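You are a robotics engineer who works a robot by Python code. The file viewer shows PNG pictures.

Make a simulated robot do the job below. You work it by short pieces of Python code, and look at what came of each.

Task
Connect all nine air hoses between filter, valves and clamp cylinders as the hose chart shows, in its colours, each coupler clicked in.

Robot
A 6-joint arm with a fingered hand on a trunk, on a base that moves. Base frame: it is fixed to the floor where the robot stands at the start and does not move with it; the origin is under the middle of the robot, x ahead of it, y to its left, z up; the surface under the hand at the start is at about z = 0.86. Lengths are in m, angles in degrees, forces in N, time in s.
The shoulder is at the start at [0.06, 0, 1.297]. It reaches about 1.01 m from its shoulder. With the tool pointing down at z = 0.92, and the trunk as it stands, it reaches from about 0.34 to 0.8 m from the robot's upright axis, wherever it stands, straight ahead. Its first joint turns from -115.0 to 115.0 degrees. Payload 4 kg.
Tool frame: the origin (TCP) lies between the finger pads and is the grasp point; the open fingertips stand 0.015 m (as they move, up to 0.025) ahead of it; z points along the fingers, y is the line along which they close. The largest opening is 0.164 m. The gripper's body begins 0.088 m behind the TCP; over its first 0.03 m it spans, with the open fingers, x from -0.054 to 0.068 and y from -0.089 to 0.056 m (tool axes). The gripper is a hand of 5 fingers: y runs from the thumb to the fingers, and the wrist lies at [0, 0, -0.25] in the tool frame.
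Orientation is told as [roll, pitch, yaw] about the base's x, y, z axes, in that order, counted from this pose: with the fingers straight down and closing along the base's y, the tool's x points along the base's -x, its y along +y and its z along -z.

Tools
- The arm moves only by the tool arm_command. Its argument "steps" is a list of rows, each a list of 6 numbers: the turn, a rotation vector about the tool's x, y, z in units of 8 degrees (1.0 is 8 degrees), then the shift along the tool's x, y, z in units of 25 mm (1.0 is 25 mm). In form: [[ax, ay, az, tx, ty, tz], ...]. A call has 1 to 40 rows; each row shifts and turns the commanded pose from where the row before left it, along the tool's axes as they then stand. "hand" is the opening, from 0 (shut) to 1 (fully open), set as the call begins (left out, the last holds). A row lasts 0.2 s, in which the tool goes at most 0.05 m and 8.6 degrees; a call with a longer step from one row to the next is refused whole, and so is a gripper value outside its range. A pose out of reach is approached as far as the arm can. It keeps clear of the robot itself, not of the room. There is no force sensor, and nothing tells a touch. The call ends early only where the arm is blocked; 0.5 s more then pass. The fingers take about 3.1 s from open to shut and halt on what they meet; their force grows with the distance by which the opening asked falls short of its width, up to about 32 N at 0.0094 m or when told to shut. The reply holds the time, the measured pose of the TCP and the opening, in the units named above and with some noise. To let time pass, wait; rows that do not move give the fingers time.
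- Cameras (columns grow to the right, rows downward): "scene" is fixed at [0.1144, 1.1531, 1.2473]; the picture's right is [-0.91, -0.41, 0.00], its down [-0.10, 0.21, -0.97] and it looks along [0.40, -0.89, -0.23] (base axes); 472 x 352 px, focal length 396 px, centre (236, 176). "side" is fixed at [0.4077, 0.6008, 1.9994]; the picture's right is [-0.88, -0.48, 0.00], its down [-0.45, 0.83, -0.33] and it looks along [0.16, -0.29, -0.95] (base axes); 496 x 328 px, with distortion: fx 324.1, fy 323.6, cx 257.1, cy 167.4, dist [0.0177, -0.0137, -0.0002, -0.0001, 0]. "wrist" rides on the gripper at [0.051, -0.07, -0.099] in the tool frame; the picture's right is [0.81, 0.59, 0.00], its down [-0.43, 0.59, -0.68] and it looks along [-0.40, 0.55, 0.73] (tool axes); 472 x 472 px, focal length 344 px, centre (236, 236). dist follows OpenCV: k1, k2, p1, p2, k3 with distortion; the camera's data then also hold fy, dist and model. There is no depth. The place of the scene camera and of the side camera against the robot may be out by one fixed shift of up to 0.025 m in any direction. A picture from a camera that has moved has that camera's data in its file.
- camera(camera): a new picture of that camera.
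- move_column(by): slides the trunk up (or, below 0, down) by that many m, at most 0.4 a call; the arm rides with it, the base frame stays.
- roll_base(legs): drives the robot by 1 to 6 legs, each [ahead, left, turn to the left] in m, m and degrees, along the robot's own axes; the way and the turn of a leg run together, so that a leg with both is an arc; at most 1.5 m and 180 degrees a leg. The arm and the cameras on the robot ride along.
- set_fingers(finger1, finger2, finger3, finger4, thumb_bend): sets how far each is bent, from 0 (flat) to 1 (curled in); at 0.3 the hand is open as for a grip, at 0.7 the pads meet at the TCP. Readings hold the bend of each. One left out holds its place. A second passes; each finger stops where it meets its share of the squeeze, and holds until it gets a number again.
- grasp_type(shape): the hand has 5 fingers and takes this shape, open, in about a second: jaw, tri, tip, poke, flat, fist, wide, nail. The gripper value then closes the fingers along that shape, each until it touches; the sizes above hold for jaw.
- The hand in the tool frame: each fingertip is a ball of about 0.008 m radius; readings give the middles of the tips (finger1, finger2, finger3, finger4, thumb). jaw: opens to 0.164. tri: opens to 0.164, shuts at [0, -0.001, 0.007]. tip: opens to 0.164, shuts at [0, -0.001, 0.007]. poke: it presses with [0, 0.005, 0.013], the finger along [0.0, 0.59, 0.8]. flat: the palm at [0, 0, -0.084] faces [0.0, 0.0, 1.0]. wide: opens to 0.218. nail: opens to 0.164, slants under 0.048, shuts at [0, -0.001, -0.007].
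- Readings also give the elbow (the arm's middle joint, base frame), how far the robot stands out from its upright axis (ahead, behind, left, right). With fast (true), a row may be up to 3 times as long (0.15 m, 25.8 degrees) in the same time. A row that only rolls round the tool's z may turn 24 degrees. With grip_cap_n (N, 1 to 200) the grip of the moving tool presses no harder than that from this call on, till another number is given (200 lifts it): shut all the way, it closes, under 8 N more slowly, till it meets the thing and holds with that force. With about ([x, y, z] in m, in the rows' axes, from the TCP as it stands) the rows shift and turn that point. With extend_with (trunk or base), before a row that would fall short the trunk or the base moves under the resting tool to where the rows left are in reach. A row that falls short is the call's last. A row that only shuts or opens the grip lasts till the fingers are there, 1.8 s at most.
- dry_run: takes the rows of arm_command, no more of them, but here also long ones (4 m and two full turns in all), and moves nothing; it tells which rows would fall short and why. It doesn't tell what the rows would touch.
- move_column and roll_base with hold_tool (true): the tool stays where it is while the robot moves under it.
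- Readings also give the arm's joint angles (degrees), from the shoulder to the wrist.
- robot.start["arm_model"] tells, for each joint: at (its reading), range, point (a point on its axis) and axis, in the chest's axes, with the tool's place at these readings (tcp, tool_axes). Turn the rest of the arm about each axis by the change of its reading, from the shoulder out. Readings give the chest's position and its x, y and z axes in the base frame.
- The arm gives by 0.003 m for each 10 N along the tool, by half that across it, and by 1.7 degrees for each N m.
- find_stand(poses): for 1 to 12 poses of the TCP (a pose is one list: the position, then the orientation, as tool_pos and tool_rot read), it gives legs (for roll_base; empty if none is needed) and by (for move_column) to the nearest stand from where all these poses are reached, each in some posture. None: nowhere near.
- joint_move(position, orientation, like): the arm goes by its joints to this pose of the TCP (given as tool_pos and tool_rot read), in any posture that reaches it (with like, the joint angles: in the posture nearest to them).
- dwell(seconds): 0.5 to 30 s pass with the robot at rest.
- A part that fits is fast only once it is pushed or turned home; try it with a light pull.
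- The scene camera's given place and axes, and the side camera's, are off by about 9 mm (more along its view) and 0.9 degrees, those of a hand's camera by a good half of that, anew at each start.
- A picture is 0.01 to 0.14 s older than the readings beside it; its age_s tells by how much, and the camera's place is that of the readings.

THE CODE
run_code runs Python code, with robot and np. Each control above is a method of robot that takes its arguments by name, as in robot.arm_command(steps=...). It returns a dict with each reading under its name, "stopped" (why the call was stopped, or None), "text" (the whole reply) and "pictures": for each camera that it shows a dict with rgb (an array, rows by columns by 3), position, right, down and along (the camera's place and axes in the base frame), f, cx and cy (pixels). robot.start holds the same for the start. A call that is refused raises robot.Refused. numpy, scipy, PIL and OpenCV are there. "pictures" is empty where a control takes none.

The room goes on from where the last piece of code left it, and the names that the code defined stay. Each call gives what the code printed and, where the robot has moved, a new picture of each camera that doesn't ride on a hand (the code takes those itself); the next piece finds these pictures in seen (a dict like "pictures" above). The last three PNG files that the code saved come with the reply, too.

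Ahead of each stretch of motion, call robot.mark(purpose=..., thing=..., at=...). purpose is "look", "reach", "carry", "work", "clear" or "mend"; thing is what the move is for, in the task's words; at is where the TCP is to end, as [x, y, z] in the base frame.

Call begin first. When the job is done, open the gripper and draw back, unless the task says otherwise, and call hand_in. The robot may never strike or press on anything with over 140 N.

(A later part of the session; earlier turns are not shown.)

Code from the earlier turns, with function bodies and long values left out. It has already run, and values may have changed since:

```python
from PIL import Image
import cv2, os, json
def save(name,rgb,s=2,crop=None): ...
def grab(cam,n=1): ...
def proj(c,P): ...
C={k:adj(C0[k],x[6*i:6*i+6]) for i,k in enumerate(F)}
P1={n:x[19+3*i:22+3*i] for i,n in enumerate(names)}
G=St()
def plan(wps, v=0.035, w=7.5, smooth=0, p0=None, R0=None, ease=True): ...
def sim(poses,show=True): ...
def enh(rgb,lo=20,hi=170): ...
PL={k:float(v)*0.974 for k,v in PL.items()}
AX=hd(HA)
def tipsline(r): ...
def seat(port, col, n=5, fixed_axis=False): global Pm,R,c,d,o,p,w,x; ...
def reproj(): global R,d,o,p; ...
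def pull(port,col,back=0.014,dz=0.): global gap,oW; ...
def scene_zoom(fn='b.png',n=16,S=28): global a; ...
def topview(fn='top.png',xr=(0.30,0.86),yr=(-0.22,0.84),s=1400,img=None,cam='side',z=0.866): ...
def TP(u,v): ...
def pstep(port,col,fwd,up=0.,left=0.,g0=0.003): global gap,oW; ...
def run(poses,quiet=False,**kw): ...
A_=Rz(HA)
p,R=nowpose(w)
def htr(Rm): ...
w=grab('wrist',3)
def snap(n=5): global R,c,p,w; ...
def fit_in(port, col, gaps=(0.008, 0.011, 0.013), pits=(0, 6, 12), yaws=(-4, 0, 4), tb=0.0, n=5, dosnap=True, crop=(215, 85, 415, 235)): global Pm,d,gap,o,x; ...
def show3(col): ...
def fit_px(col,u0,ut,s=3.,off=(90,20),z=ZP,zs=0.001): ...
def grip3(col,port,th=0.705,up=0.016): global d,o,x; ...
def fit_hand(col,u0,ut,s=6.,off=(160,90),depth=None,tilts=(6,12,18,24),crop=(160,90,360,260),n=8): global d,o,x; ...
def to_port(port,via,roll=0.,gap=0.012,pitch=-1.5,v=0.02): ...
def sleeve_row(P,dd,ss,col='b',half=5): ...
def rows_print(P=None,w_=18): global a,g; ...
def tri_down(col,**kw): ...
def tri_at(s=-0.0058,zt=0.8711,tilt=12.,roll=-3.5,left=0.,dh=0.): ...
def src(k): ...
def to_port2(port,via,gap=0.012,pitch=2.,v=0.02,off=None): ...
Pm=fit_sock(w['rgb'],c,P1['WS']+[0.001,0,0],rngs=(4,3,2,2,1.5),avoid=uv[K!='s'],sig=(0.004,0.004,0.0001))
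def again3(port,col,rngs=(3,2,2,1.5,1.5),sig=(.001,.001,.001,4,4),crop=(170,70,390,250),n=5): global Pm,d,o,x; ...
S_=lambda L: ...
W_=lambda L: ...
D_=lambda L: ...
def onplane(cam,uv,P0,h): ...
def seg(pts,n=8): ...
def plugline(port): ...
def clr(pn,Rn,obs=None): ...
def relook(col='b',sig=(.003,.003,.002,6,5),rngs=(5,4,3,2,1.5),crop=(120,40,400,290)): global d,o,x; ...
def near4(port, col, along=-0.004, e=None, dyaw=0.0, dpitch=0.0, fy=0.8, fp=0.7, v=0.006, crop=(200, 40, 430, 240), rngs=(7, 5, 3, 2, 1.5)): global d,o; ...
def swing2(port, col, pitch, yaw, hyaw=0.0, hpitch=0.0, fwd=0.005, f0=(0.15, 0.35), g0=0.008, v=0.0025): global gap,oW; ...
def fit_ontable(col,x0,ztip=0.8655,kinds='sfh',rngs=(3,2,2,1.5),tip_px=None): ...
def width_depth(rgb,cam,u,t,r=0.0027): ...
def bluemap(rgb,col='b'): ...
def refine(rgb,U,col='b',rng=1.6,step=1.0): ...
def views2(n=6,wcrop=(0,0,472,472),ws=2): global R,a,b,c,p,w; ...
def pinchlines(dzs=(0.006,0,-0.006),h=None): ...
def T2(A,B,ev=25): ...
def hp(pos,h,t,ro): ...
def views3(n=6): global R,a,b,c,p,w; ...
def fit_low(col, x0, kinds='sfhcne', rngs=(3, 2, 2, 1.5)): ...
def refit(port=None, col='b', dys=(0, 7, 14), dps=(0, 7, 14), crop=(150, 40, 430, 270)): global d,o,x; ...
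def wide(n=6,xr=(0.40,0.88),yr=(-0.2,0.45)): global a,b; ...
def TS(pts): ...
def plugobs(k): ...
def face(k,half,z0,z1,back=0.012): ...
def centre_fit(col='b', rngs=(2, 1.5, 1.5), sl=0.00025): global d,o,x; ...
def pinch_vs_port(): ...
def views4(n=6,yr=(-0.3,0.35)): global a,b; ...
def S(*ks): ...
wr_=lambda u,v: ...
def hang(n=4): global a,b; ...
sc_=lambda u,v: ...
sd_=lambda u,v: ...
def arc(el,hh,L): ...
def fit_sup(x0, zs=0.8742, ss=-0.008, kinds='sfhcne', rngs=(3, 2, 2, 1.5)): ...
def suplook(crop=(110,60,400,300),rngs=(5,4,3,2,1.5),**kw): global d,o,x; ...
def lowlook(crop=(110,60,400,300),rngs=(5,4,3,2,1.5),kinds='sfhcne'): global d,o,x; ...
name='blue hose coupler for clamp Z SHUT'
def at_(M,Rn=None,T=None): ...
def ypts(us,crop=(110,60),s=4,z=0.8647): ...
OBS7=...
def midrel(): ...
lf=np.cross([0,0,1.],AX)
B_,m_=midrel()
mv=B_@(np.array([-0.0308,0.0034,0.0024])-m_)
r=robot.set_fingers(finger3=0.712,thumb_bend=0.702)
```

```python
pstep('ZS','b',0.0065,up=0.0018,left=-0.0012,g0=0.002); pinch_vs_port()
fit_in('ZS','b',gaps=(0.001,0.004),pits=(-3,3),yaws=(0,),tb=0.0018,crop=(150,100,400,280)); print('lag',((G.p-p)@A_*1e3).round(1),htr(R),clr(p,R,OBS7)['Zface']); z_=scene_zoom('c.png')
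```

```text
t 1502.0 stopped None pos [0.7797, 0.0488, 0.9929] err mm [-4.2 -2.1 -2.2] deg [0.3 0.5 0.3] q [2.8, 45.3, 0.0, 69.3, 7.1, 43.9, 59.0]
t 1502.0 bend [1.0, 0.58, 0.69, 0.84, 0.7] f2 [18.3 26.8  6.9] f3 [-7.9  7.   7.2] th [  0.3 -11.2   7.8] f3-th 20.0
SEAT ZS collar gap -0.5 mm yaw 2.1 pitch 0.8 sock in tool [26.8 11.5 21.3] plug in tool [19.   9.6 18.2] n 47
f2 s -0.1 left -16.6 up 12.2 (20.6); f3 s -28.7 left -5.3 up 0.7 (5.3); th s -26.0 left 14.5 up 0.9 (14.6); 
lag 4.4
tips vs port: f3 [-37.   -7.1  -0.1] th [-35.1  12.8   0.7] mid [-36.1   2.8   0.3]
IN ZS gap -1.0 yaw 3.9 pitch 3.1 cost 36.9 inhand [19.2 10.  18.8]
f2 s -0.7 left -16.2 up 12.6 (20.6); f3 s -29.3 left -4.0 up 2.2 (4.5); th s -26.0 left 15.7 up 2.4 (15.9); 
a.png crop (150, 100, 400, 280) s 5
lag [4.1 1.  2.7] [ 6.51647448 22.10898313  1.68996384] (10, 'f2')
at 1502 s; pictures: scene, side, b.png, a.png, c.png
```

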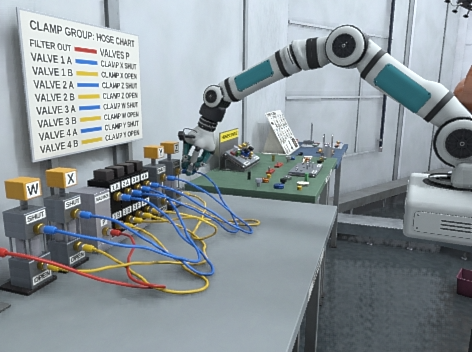

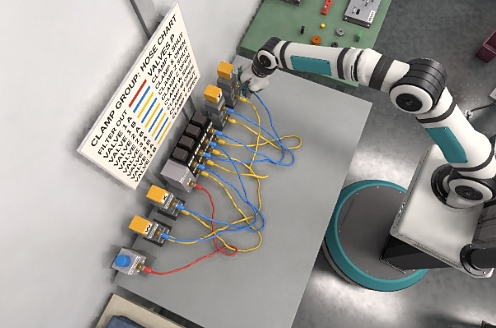

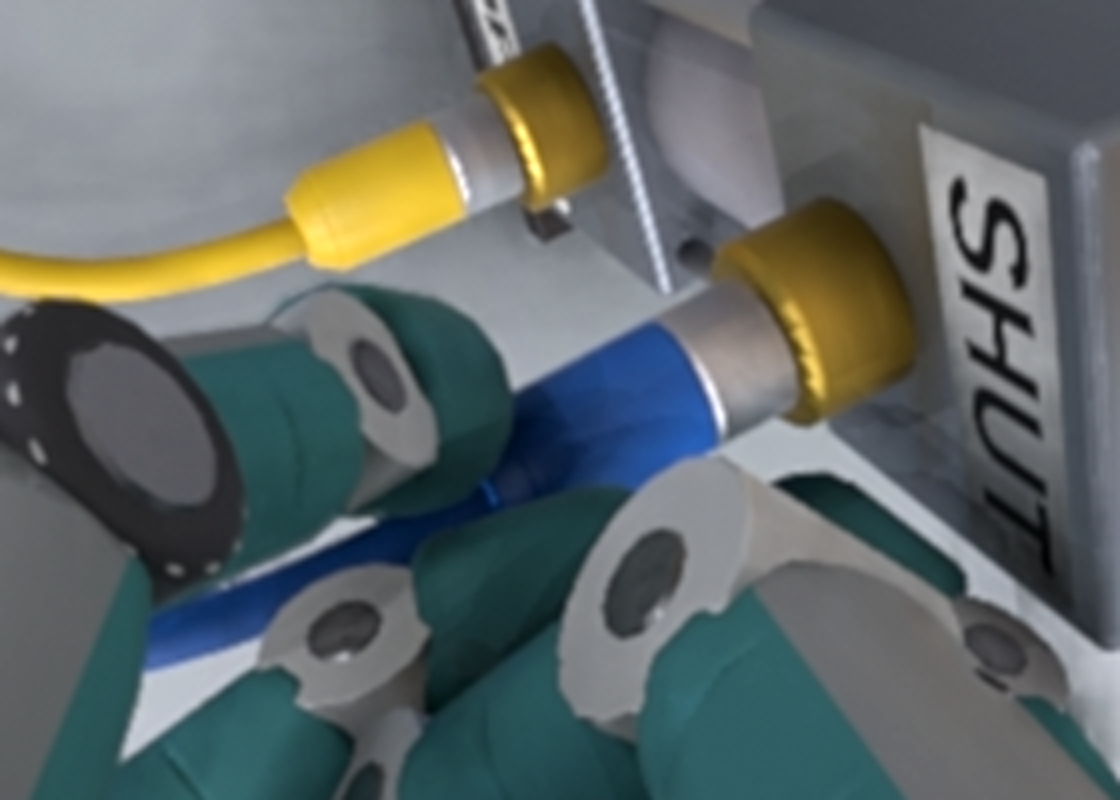

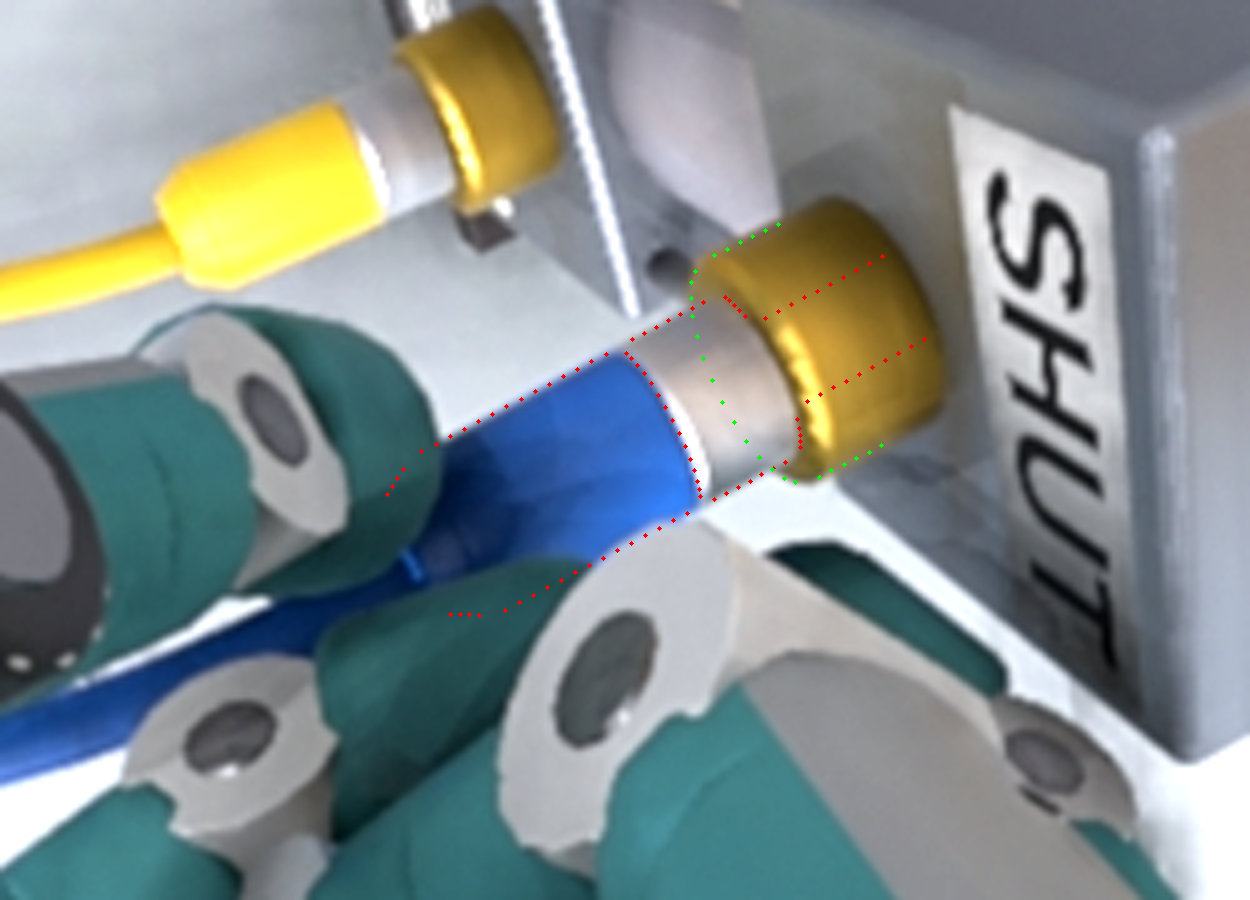

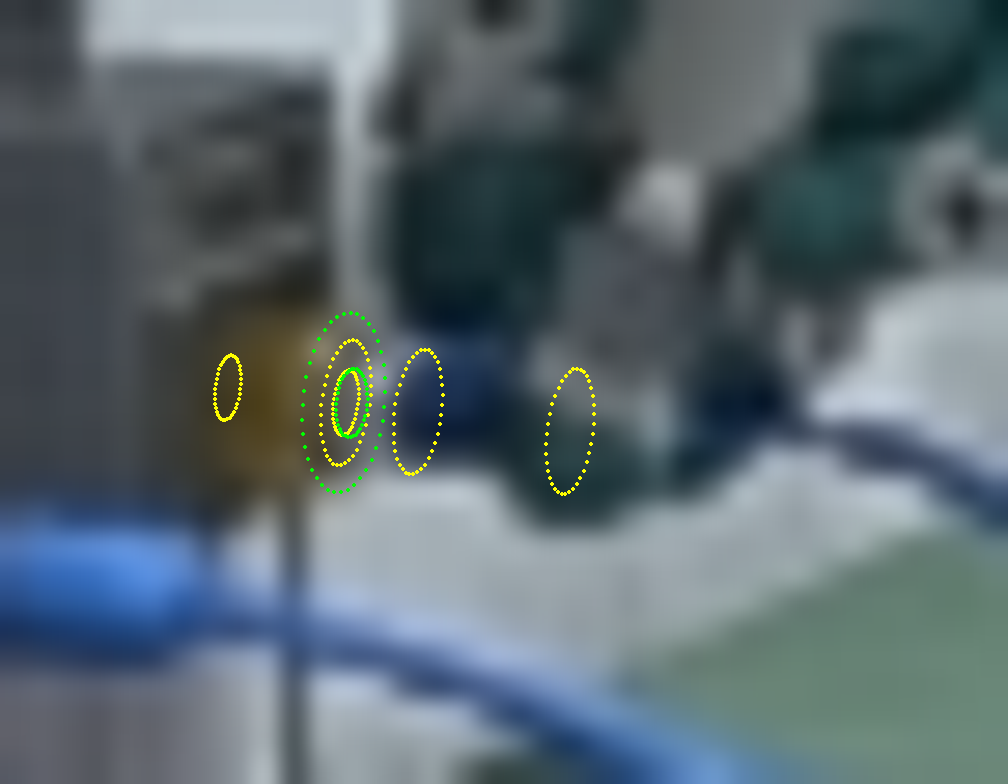

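```python
robot.mark(purpose='work',thing=name,at=[float(v) for v in G.p-AX*0.015])
im=pull('ZS','b',back=0.015,dz=-0.002); pinch_vs_port(); print('lag',((G.p-p)@A_*1e3).round(1))
save('b.png',enh(w['rgb'],5,200),4,(110,90,390,290))
```

```text
t 1503.6 stopped None pos [0.7735, 0.0475, 0.9918] err mm [ 4.5 -1.9 -1.3] deg [ 0.4 -0.6  0.1] q [2.9, 42.9, 0.0, 73.4, 7.6, 41.1, 58.4]
t 1503.6 bend [1.0, 0.58, 0.7, 0.84, 0.7] f2 [18.3 26.8  6.9] f3 [-1.4  8.3  7.1] th [ -0.1 -10.2   6.3] f3-th 18.6
SEAT ZS collar gap -0.5 mm yaw 1.6 pitch 1.4 sock in tool [33.  13.8 23.8] plug in tool [25.3 11.9 20.6] n 55
f2 s -7.2 left -16.3 up 12.0 (20.2); f3 s -29.7 left -4.5 up 2.7 (5.2); th s -33.9 left 13.6 up 1.8 (13.7); 
tips vs port: f3 [-38.2  -6.    1.7] th [-42.9  11.9   1.2] mid [-40.5   2.9   1.5]
lag [-4.2  1.5  1.2]
at 1504 s; pictures: scene, side, a.png, b.png
```

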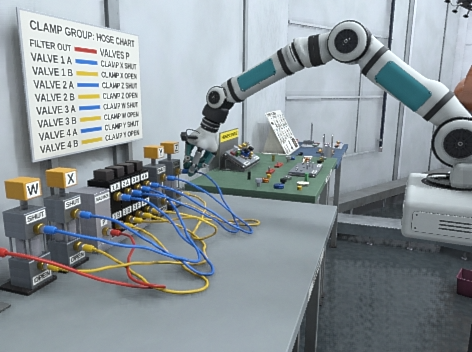

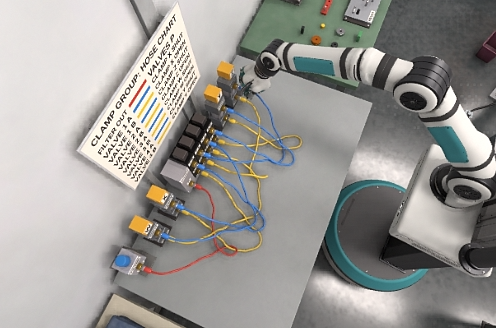

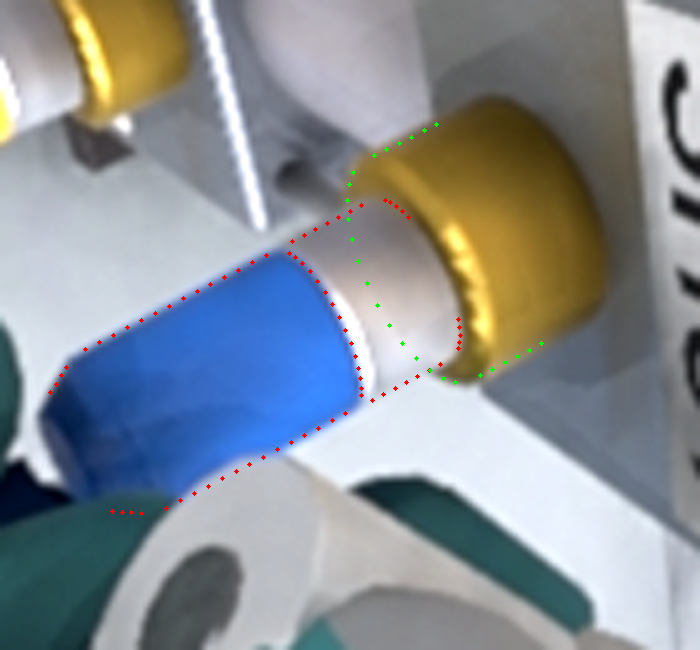

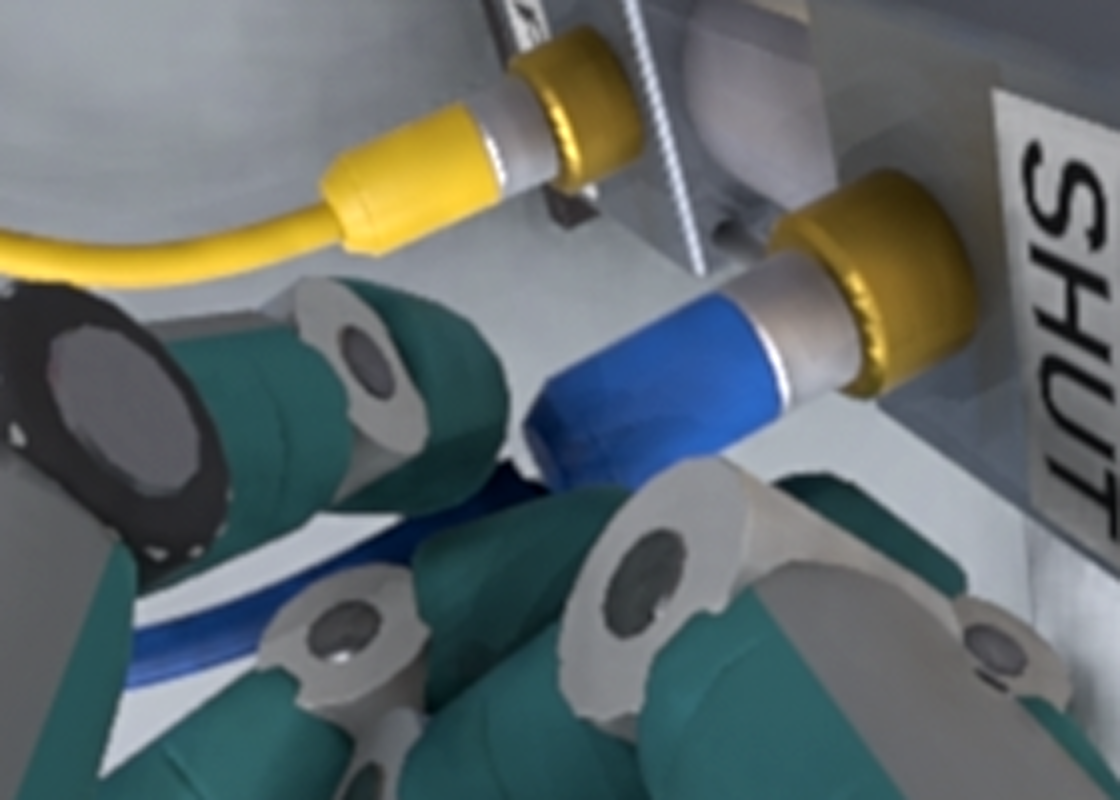

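```python
robot.mark(purpose='clear',thing=name,at=[0.70,0.045,1.09])
r=robot.set_fingers(finger3=0.655,thumb_bend=0.659); G.last=r; tipsline(r)
oW=(Pm-AX*PL['s_col'],AX); snap(); reproj(); gap,im=seat('ZS','b')
save('b.png',enh(w['rgb'],5,200),4,(110,90,390,290))
pl=plan([(G.p+[-0.004,0,0.032],G.R,0.012),(np.array([0.70,0.045,1.09]),G.R,0.025)],smooth=1.0)
print(len(pl)); Q_,e_=sim(pl,show=False); print(np.abs(Q_).max(0).round(0),e_)
```

```text
t 1504.6 bend [1.0, 0.58, 0.65, 0.84, 0.65] f2 [18.3 26.8  6.9] f3 [-10.8  13.8   7. ] th [  0.1 -17.    6. ] f3-th 32.7
SEAT ZS collar gap 0.6 mm yaw -0.5 pitch -0.2 sock in tool [36.8 15.8 25.9] plug in tool [29.  12.  21.2] n 65
f2 s -10.3 left -17.6 up 11.0 (20.8); f3 s -39.6 left -15.0 up -1.4 (15.1); th s -40.0 left 17.6 up -0.2 (17.7); 
8
[ 3. 43.  0. 86.  6. 46. 60.] 1.6264526066327035e-13
at 1505 s; pictures: scene, side, a.png, b.png
```

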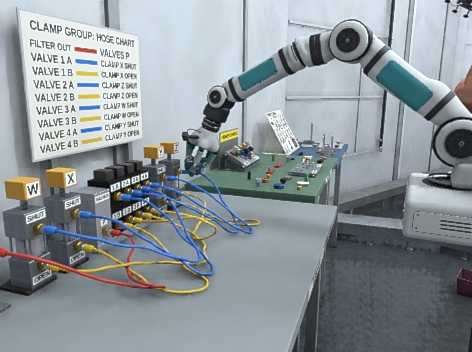

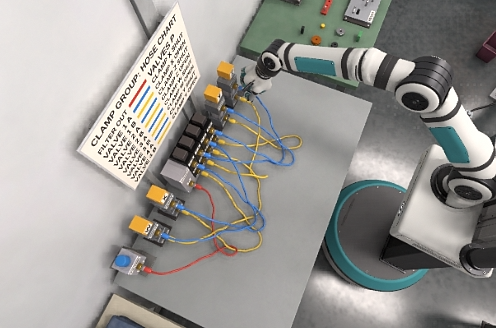

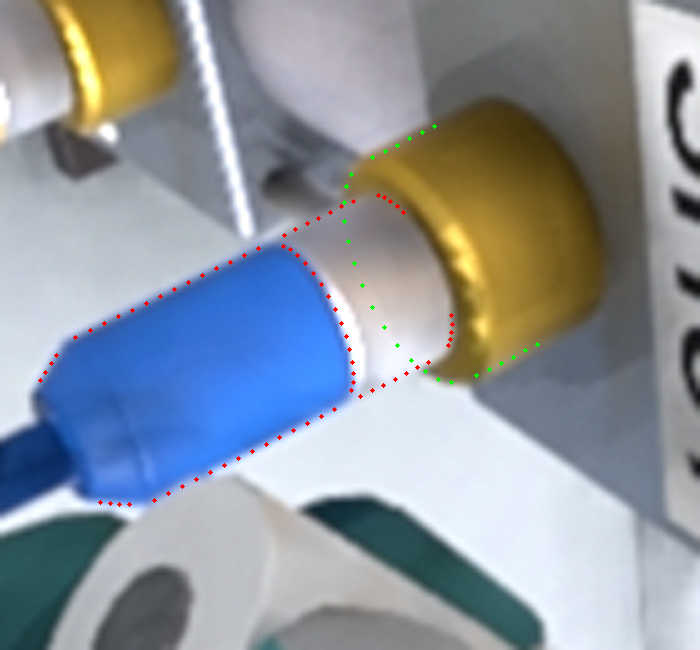

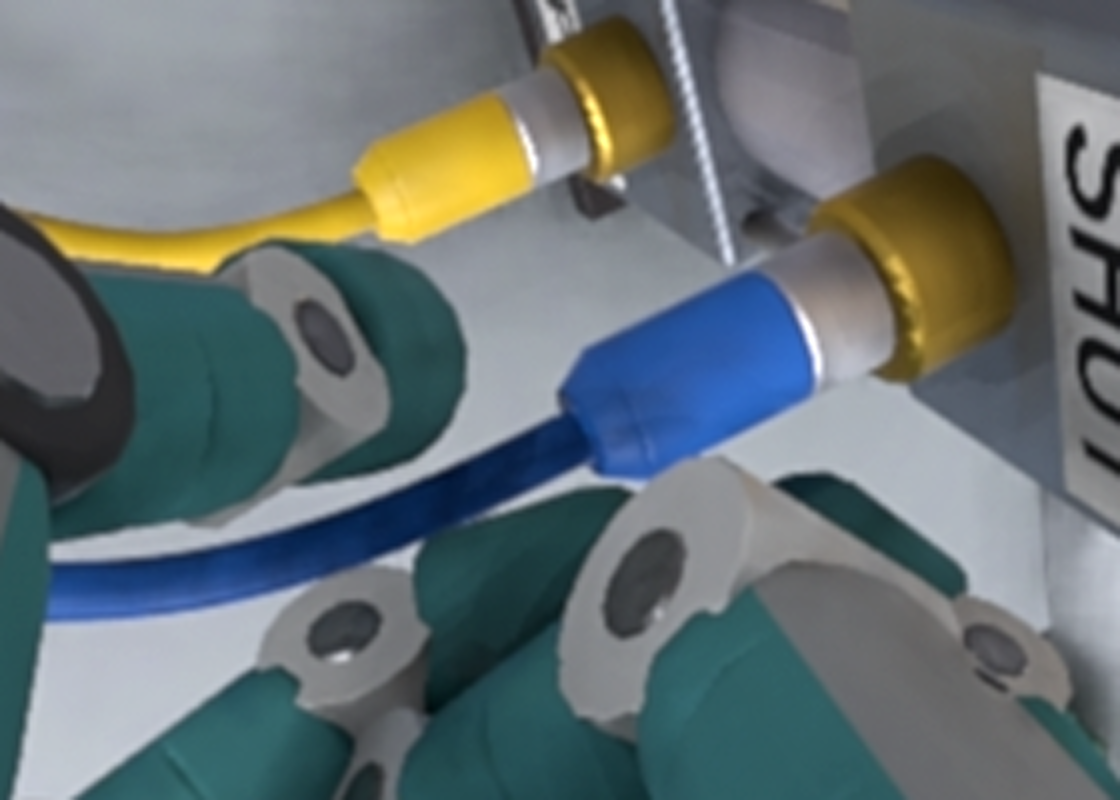

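```python
robot.mark(purpose='clear',thing='hand, away from the hoses',at=[0.57,0.05,1.16])
r=run(pl); tipsline(r)
snap(); save('a.png',enh(w['rgb'],5,220),2.5)
pl2=plan([(np.array([0.57,0.05,1.16]),G.R)],v=0.018,smooth=1.0); print(len(pl2))
r=run(pl2,hand=1.0); print(r['text'][:600])
a=grab('scene',24); save('b.png',a['rgb'],5,(0,130,290,310))
b=grab('side',24); topview('top.png',xr=(0.40,0.92),yr=(-0.1,0.95),s=1500,img=b['rgb'])
```

```text
t 1506.6 stopped None pos [0.6986, 0.0434, 1.0889] err mm [-1.4 -1.6 -1.1] deg [ 0.2 -0.3  0.1] q [3.8, 25.9, 0.0, 86.3, 7.4, 45.7, 58.1]
t 1506.6 bend [1.0, 0.58, 0.65, 0.84, 0.65] f2 [18.3 26.8  6.9] f3 [-11.   15.    7.1] th [ -0.2 -17.8   5.3] f3-th 34.6
10
t 1509.1 stopped None pos [0.5689, 0.0465, 1.1599] err mm [-1.1 -3.5 -0.1] deg [ 0.2 -0.3  0.1] q [4.3, 2.6, 0.0, 106.8, 7.3, 48.6, 58.0]
clock: 1509.1
tool_pos: [0.5689, 0.0465, 1.1599]
tool_rot: [6.0, 22.1, -154.8]
gripper_width: 0.163
shape: jaw
bend: [0.29, 0.3, 0.29, 0.3, 0.31]
fingertips: [[0.0861, -0.0277, 0.0073], [0.0531, 0.0734, 0.0074], [-0.0527, 0.0736, 0.0069], [-0.0863, -0.0276, 0.0078], [-0.0002, -0.0901, 0.0068]]
joint angles: [4.3, 2.6, 0.0, 106.8, 7.3, 48.6, 58.0]
elbow: [0.0784, 0.0577, 1.4871]
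joints allow a turn about the tool's z of: [110.0, -230.0]
trunk travel left (down, up): [-0.665, 0.325]
robot x, y, heading: [-0.0353, 0.0634, 0.2]
stands out: [0.694, 0.317, 0.308, 0.308]
chest position: [-0.0355, 0.0
at 1509 s; pictures: scene, side, a.png, b.png, top.png
```

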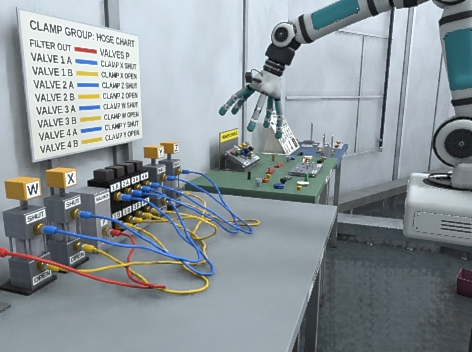

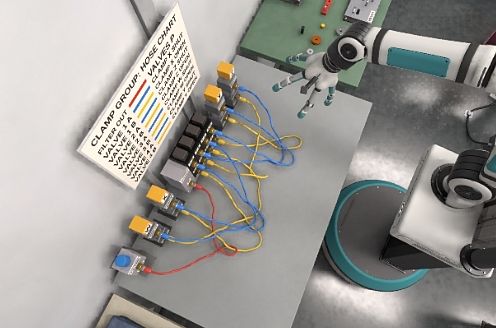

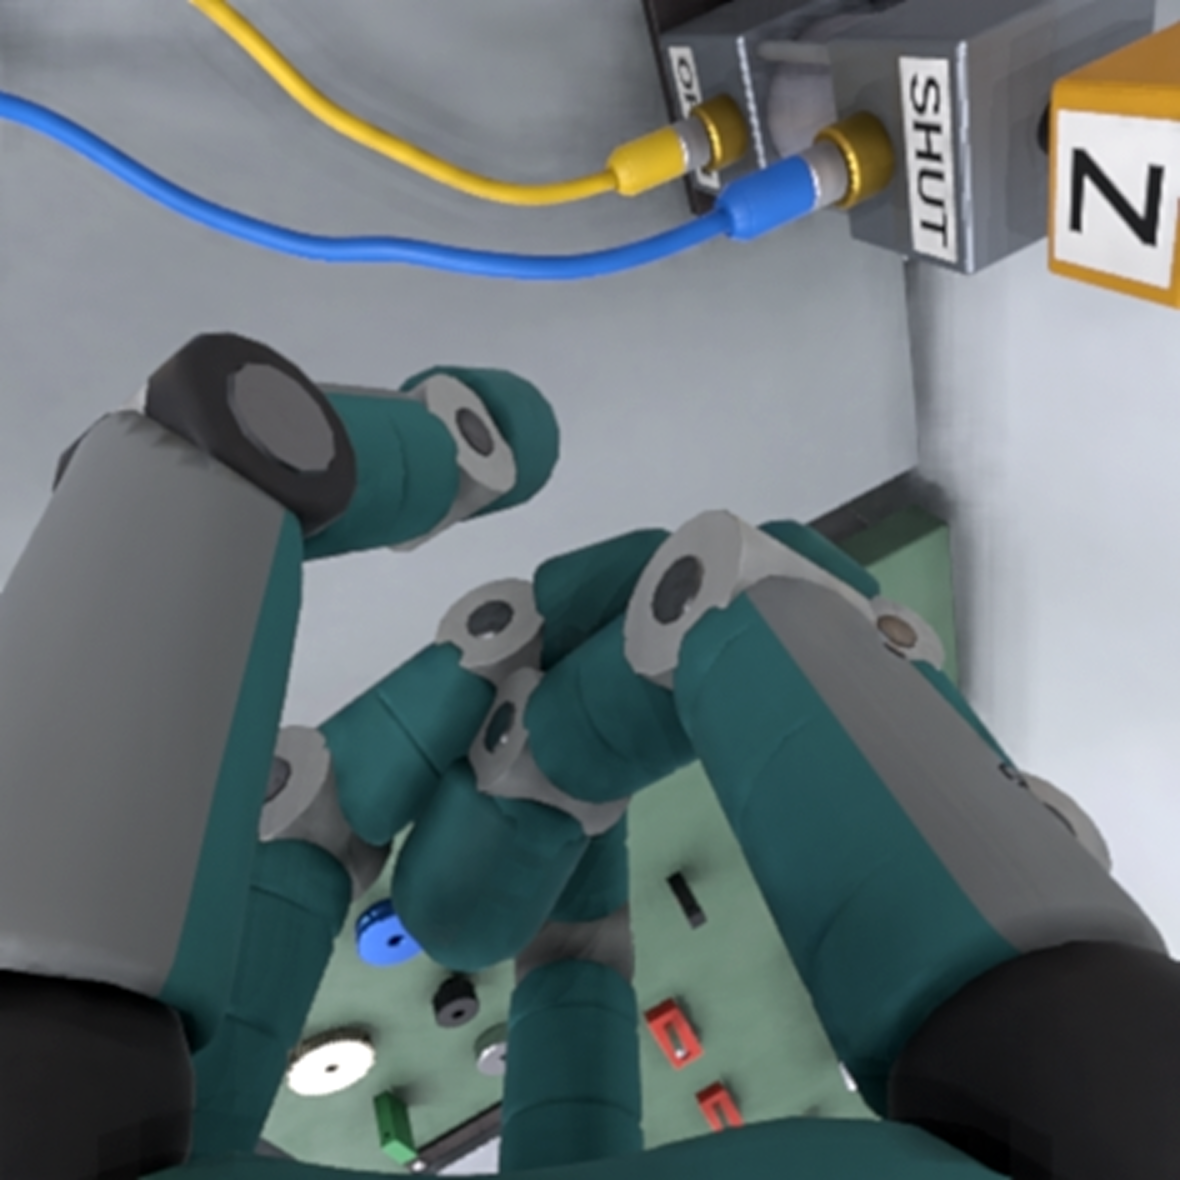

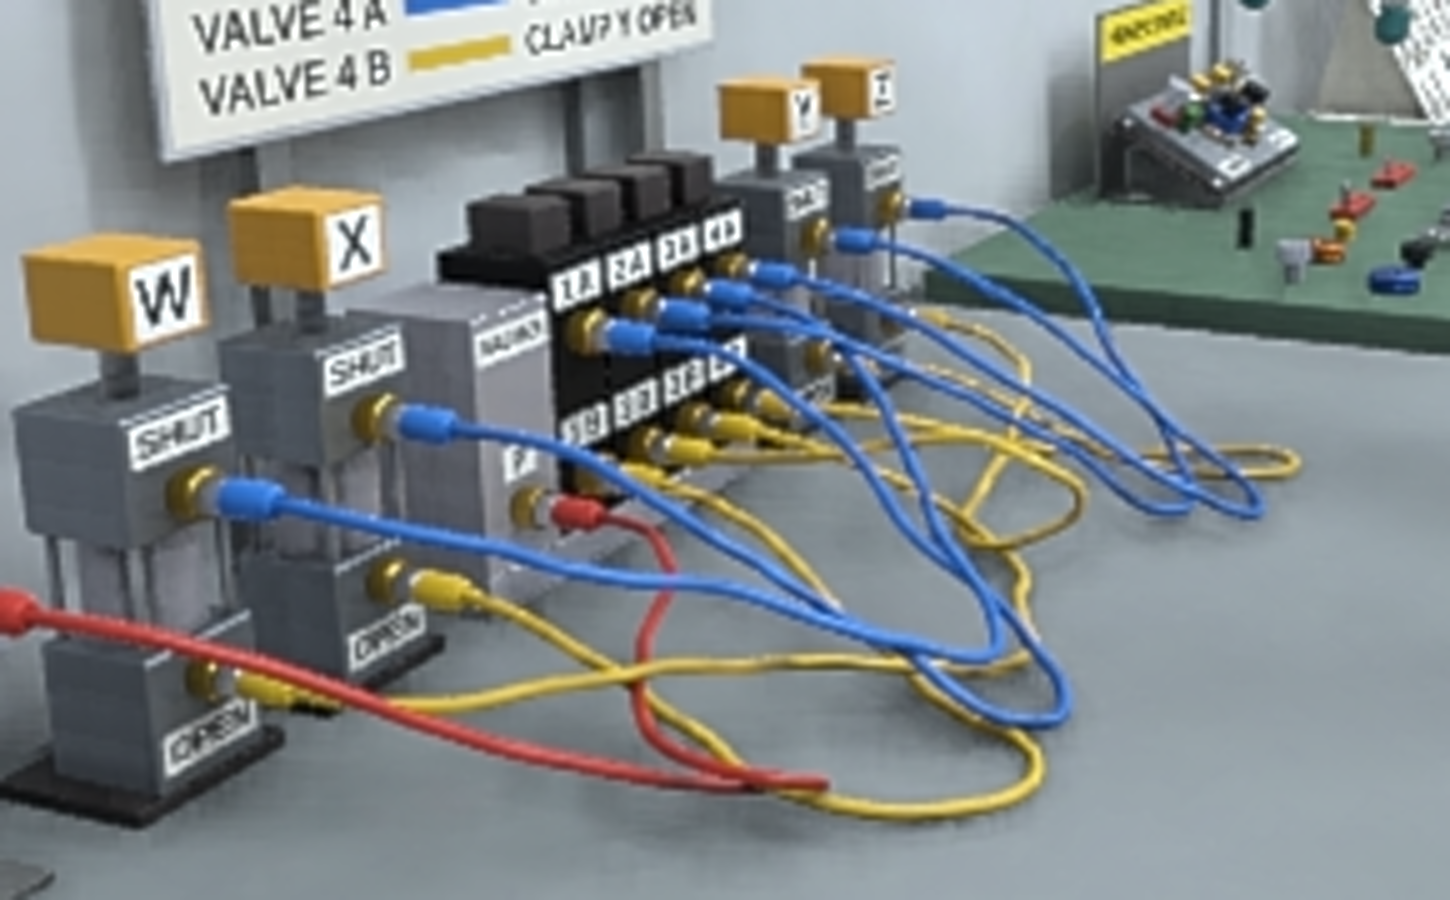

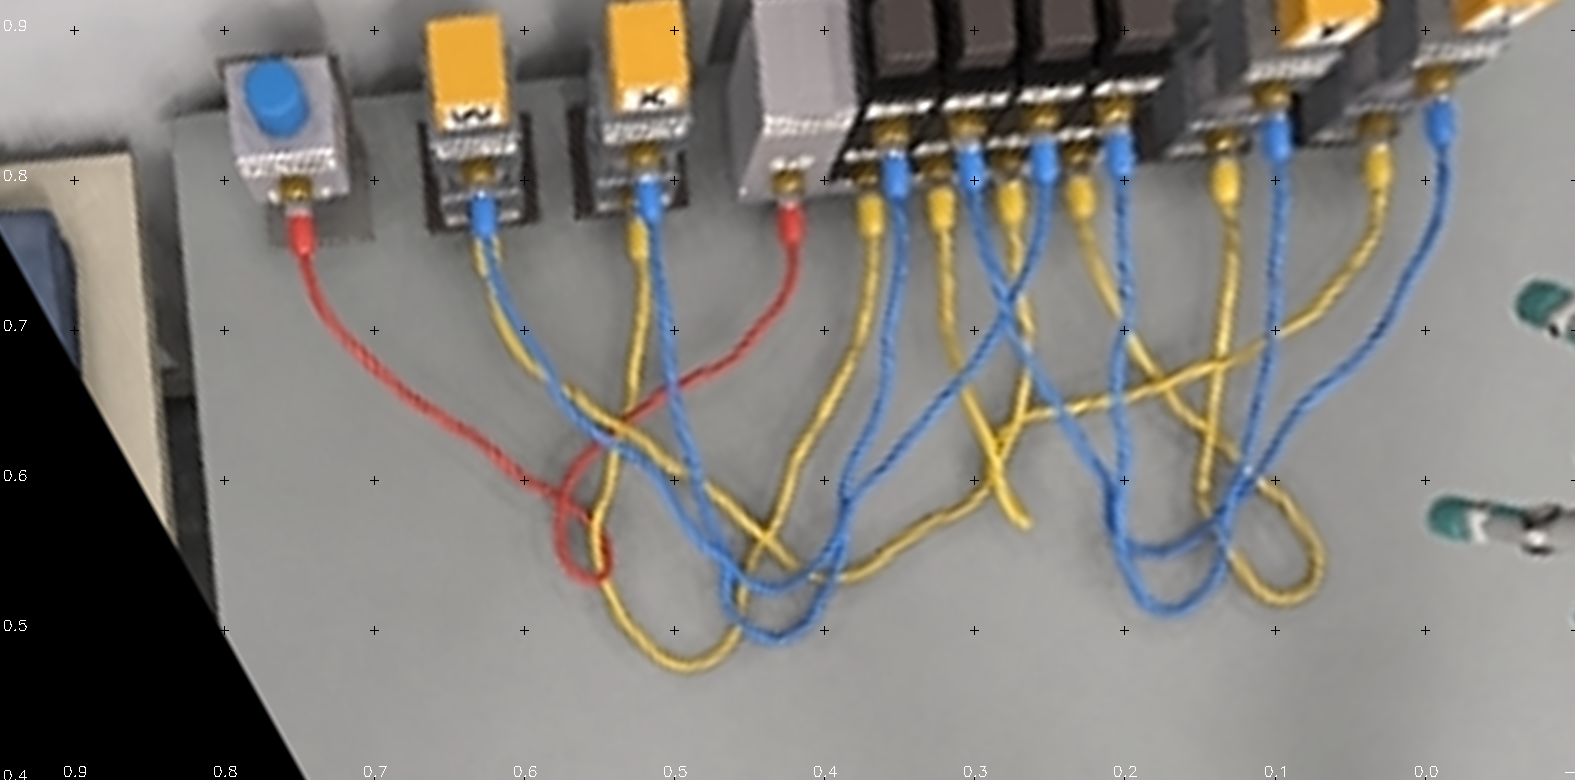

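```python
a=grab('scene',32); save('a.png',a['rgb'],8,(15,5,150,165))
b=grab('side',48); img=b['rgb'].astype(np.float32)
keys=['F','WS','WO','XS','XO','P','A1','B1','A2','B2','A3','B3','A4','B4','YS','YO','ZS','ZO']
lf=np.cross([0,0,1.],AX); tiles=[]
ss=np.arange(0.02,-0.06,-0.00025); ll=np.arange(0.0165,-0.0165,-0.00025)
for k in keys:
    Sg,Lg=np.meshgrid(ss,ll,indexing='ij'); Pg=P1[k]+Sg[...,None]*AX+Lg[...,None]*lf
    uv=proj(C['side'],Pg.reshape(-1,3)).reshape(*Sg.shape,2).astype(np.float32)-0.5
    t=cv2.remap(img,uv[...,0],uv[...,1],cv2.INTER_CUBIC).clip(0,255).astype(np.uint8).copy()
    for s_ in (0,-0.009,-0.032):
        v=int((0.02-s_)/0.00025); cv2.line(t,(0,v),(14,v),(255,255,255),1); cv2.line(t,(118,v),(131,v),(255,255,255),1)
    cv2.putText(t,k,(4,310),0,0.7,(0,0,0),2); tiles.append(t)
Image.fromarray(np.vstack([np.hstack(tiles[:9]),np.hstack(tiles[9:])])).save('b.png')
snap(); save('c.png',enh(w['rgb'],5,220),2)
```

```text
at 1509 s; pictures: a.png, b.png, c.png
```

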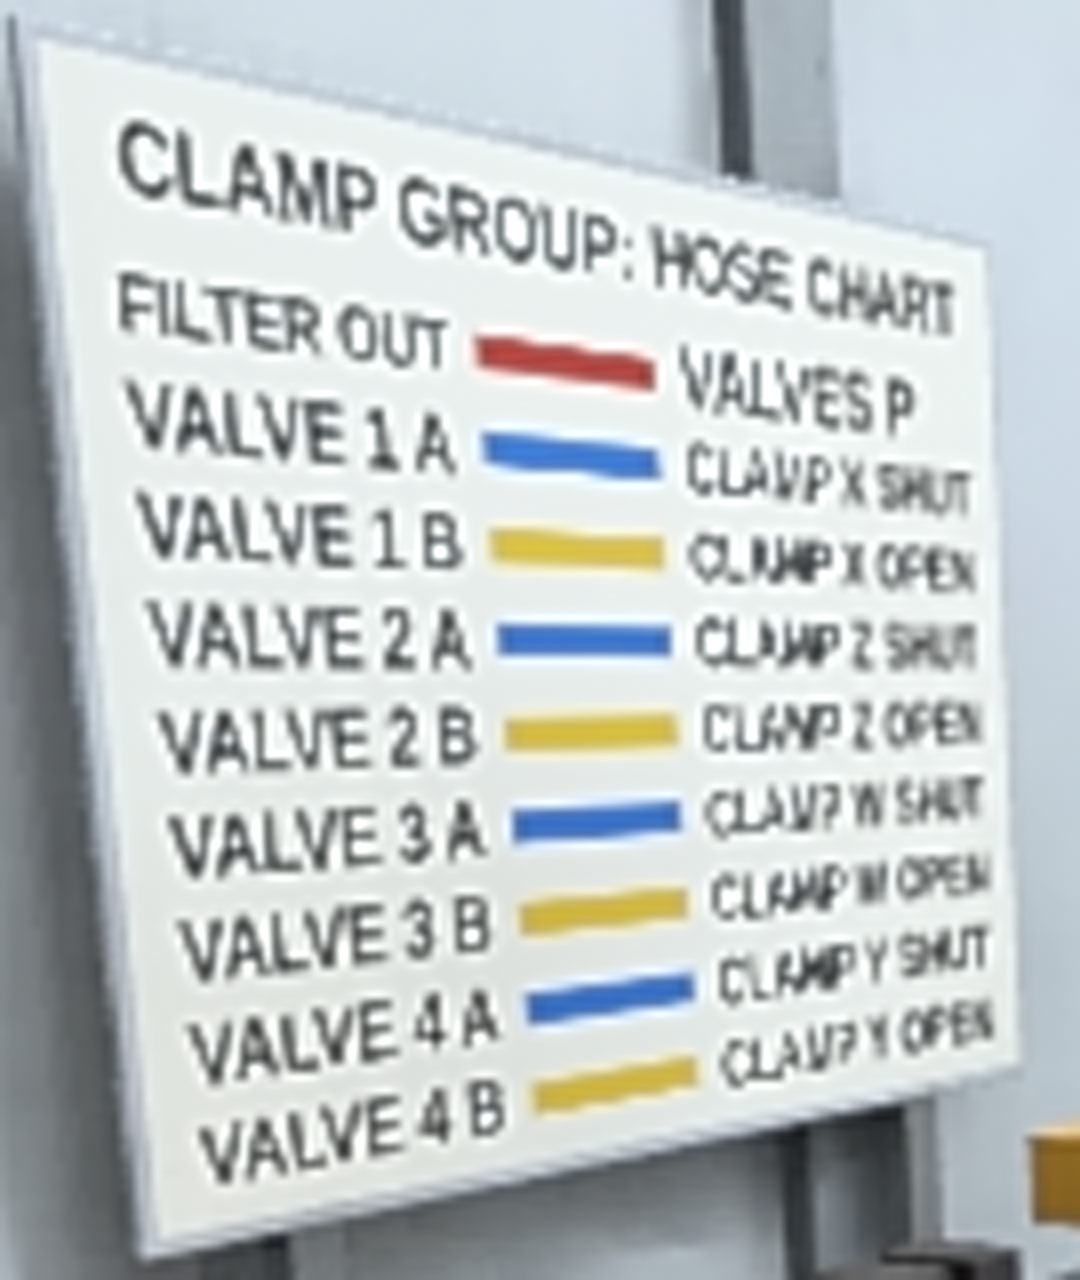

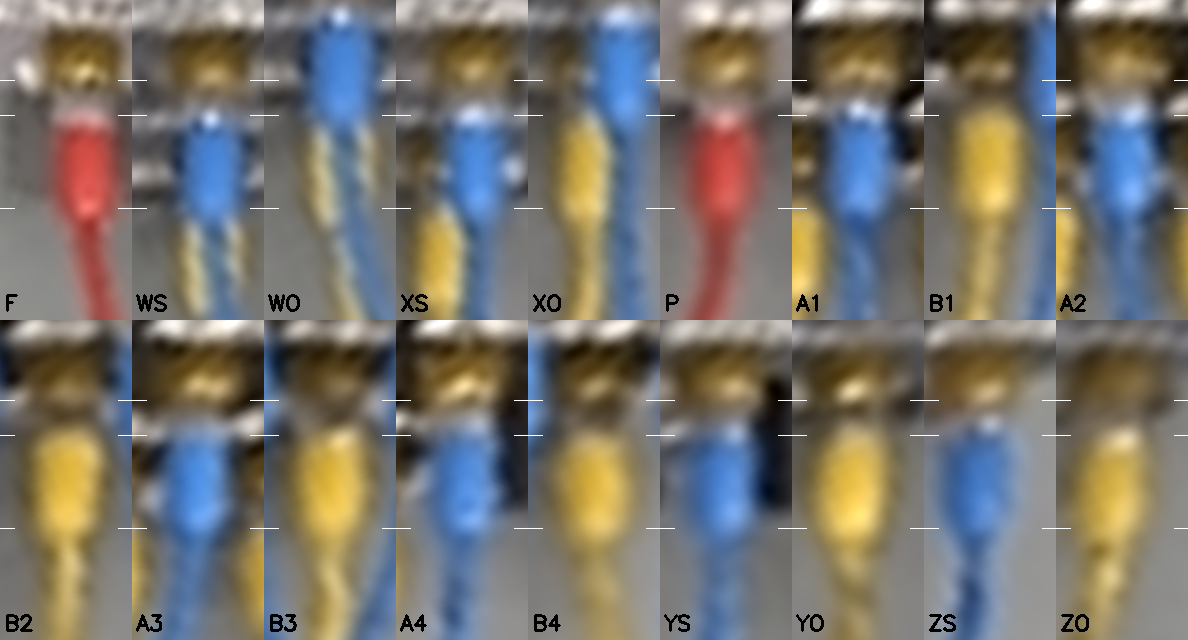

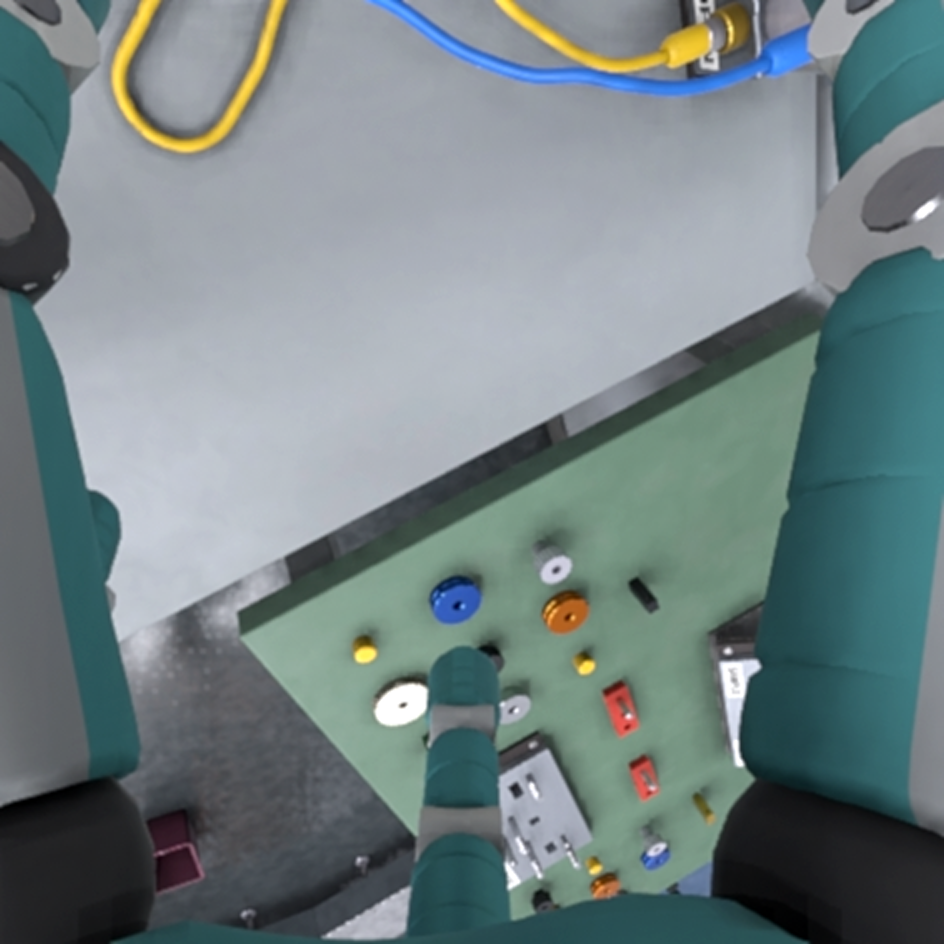

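Request:
hand_in()

```text
Handed in.
```

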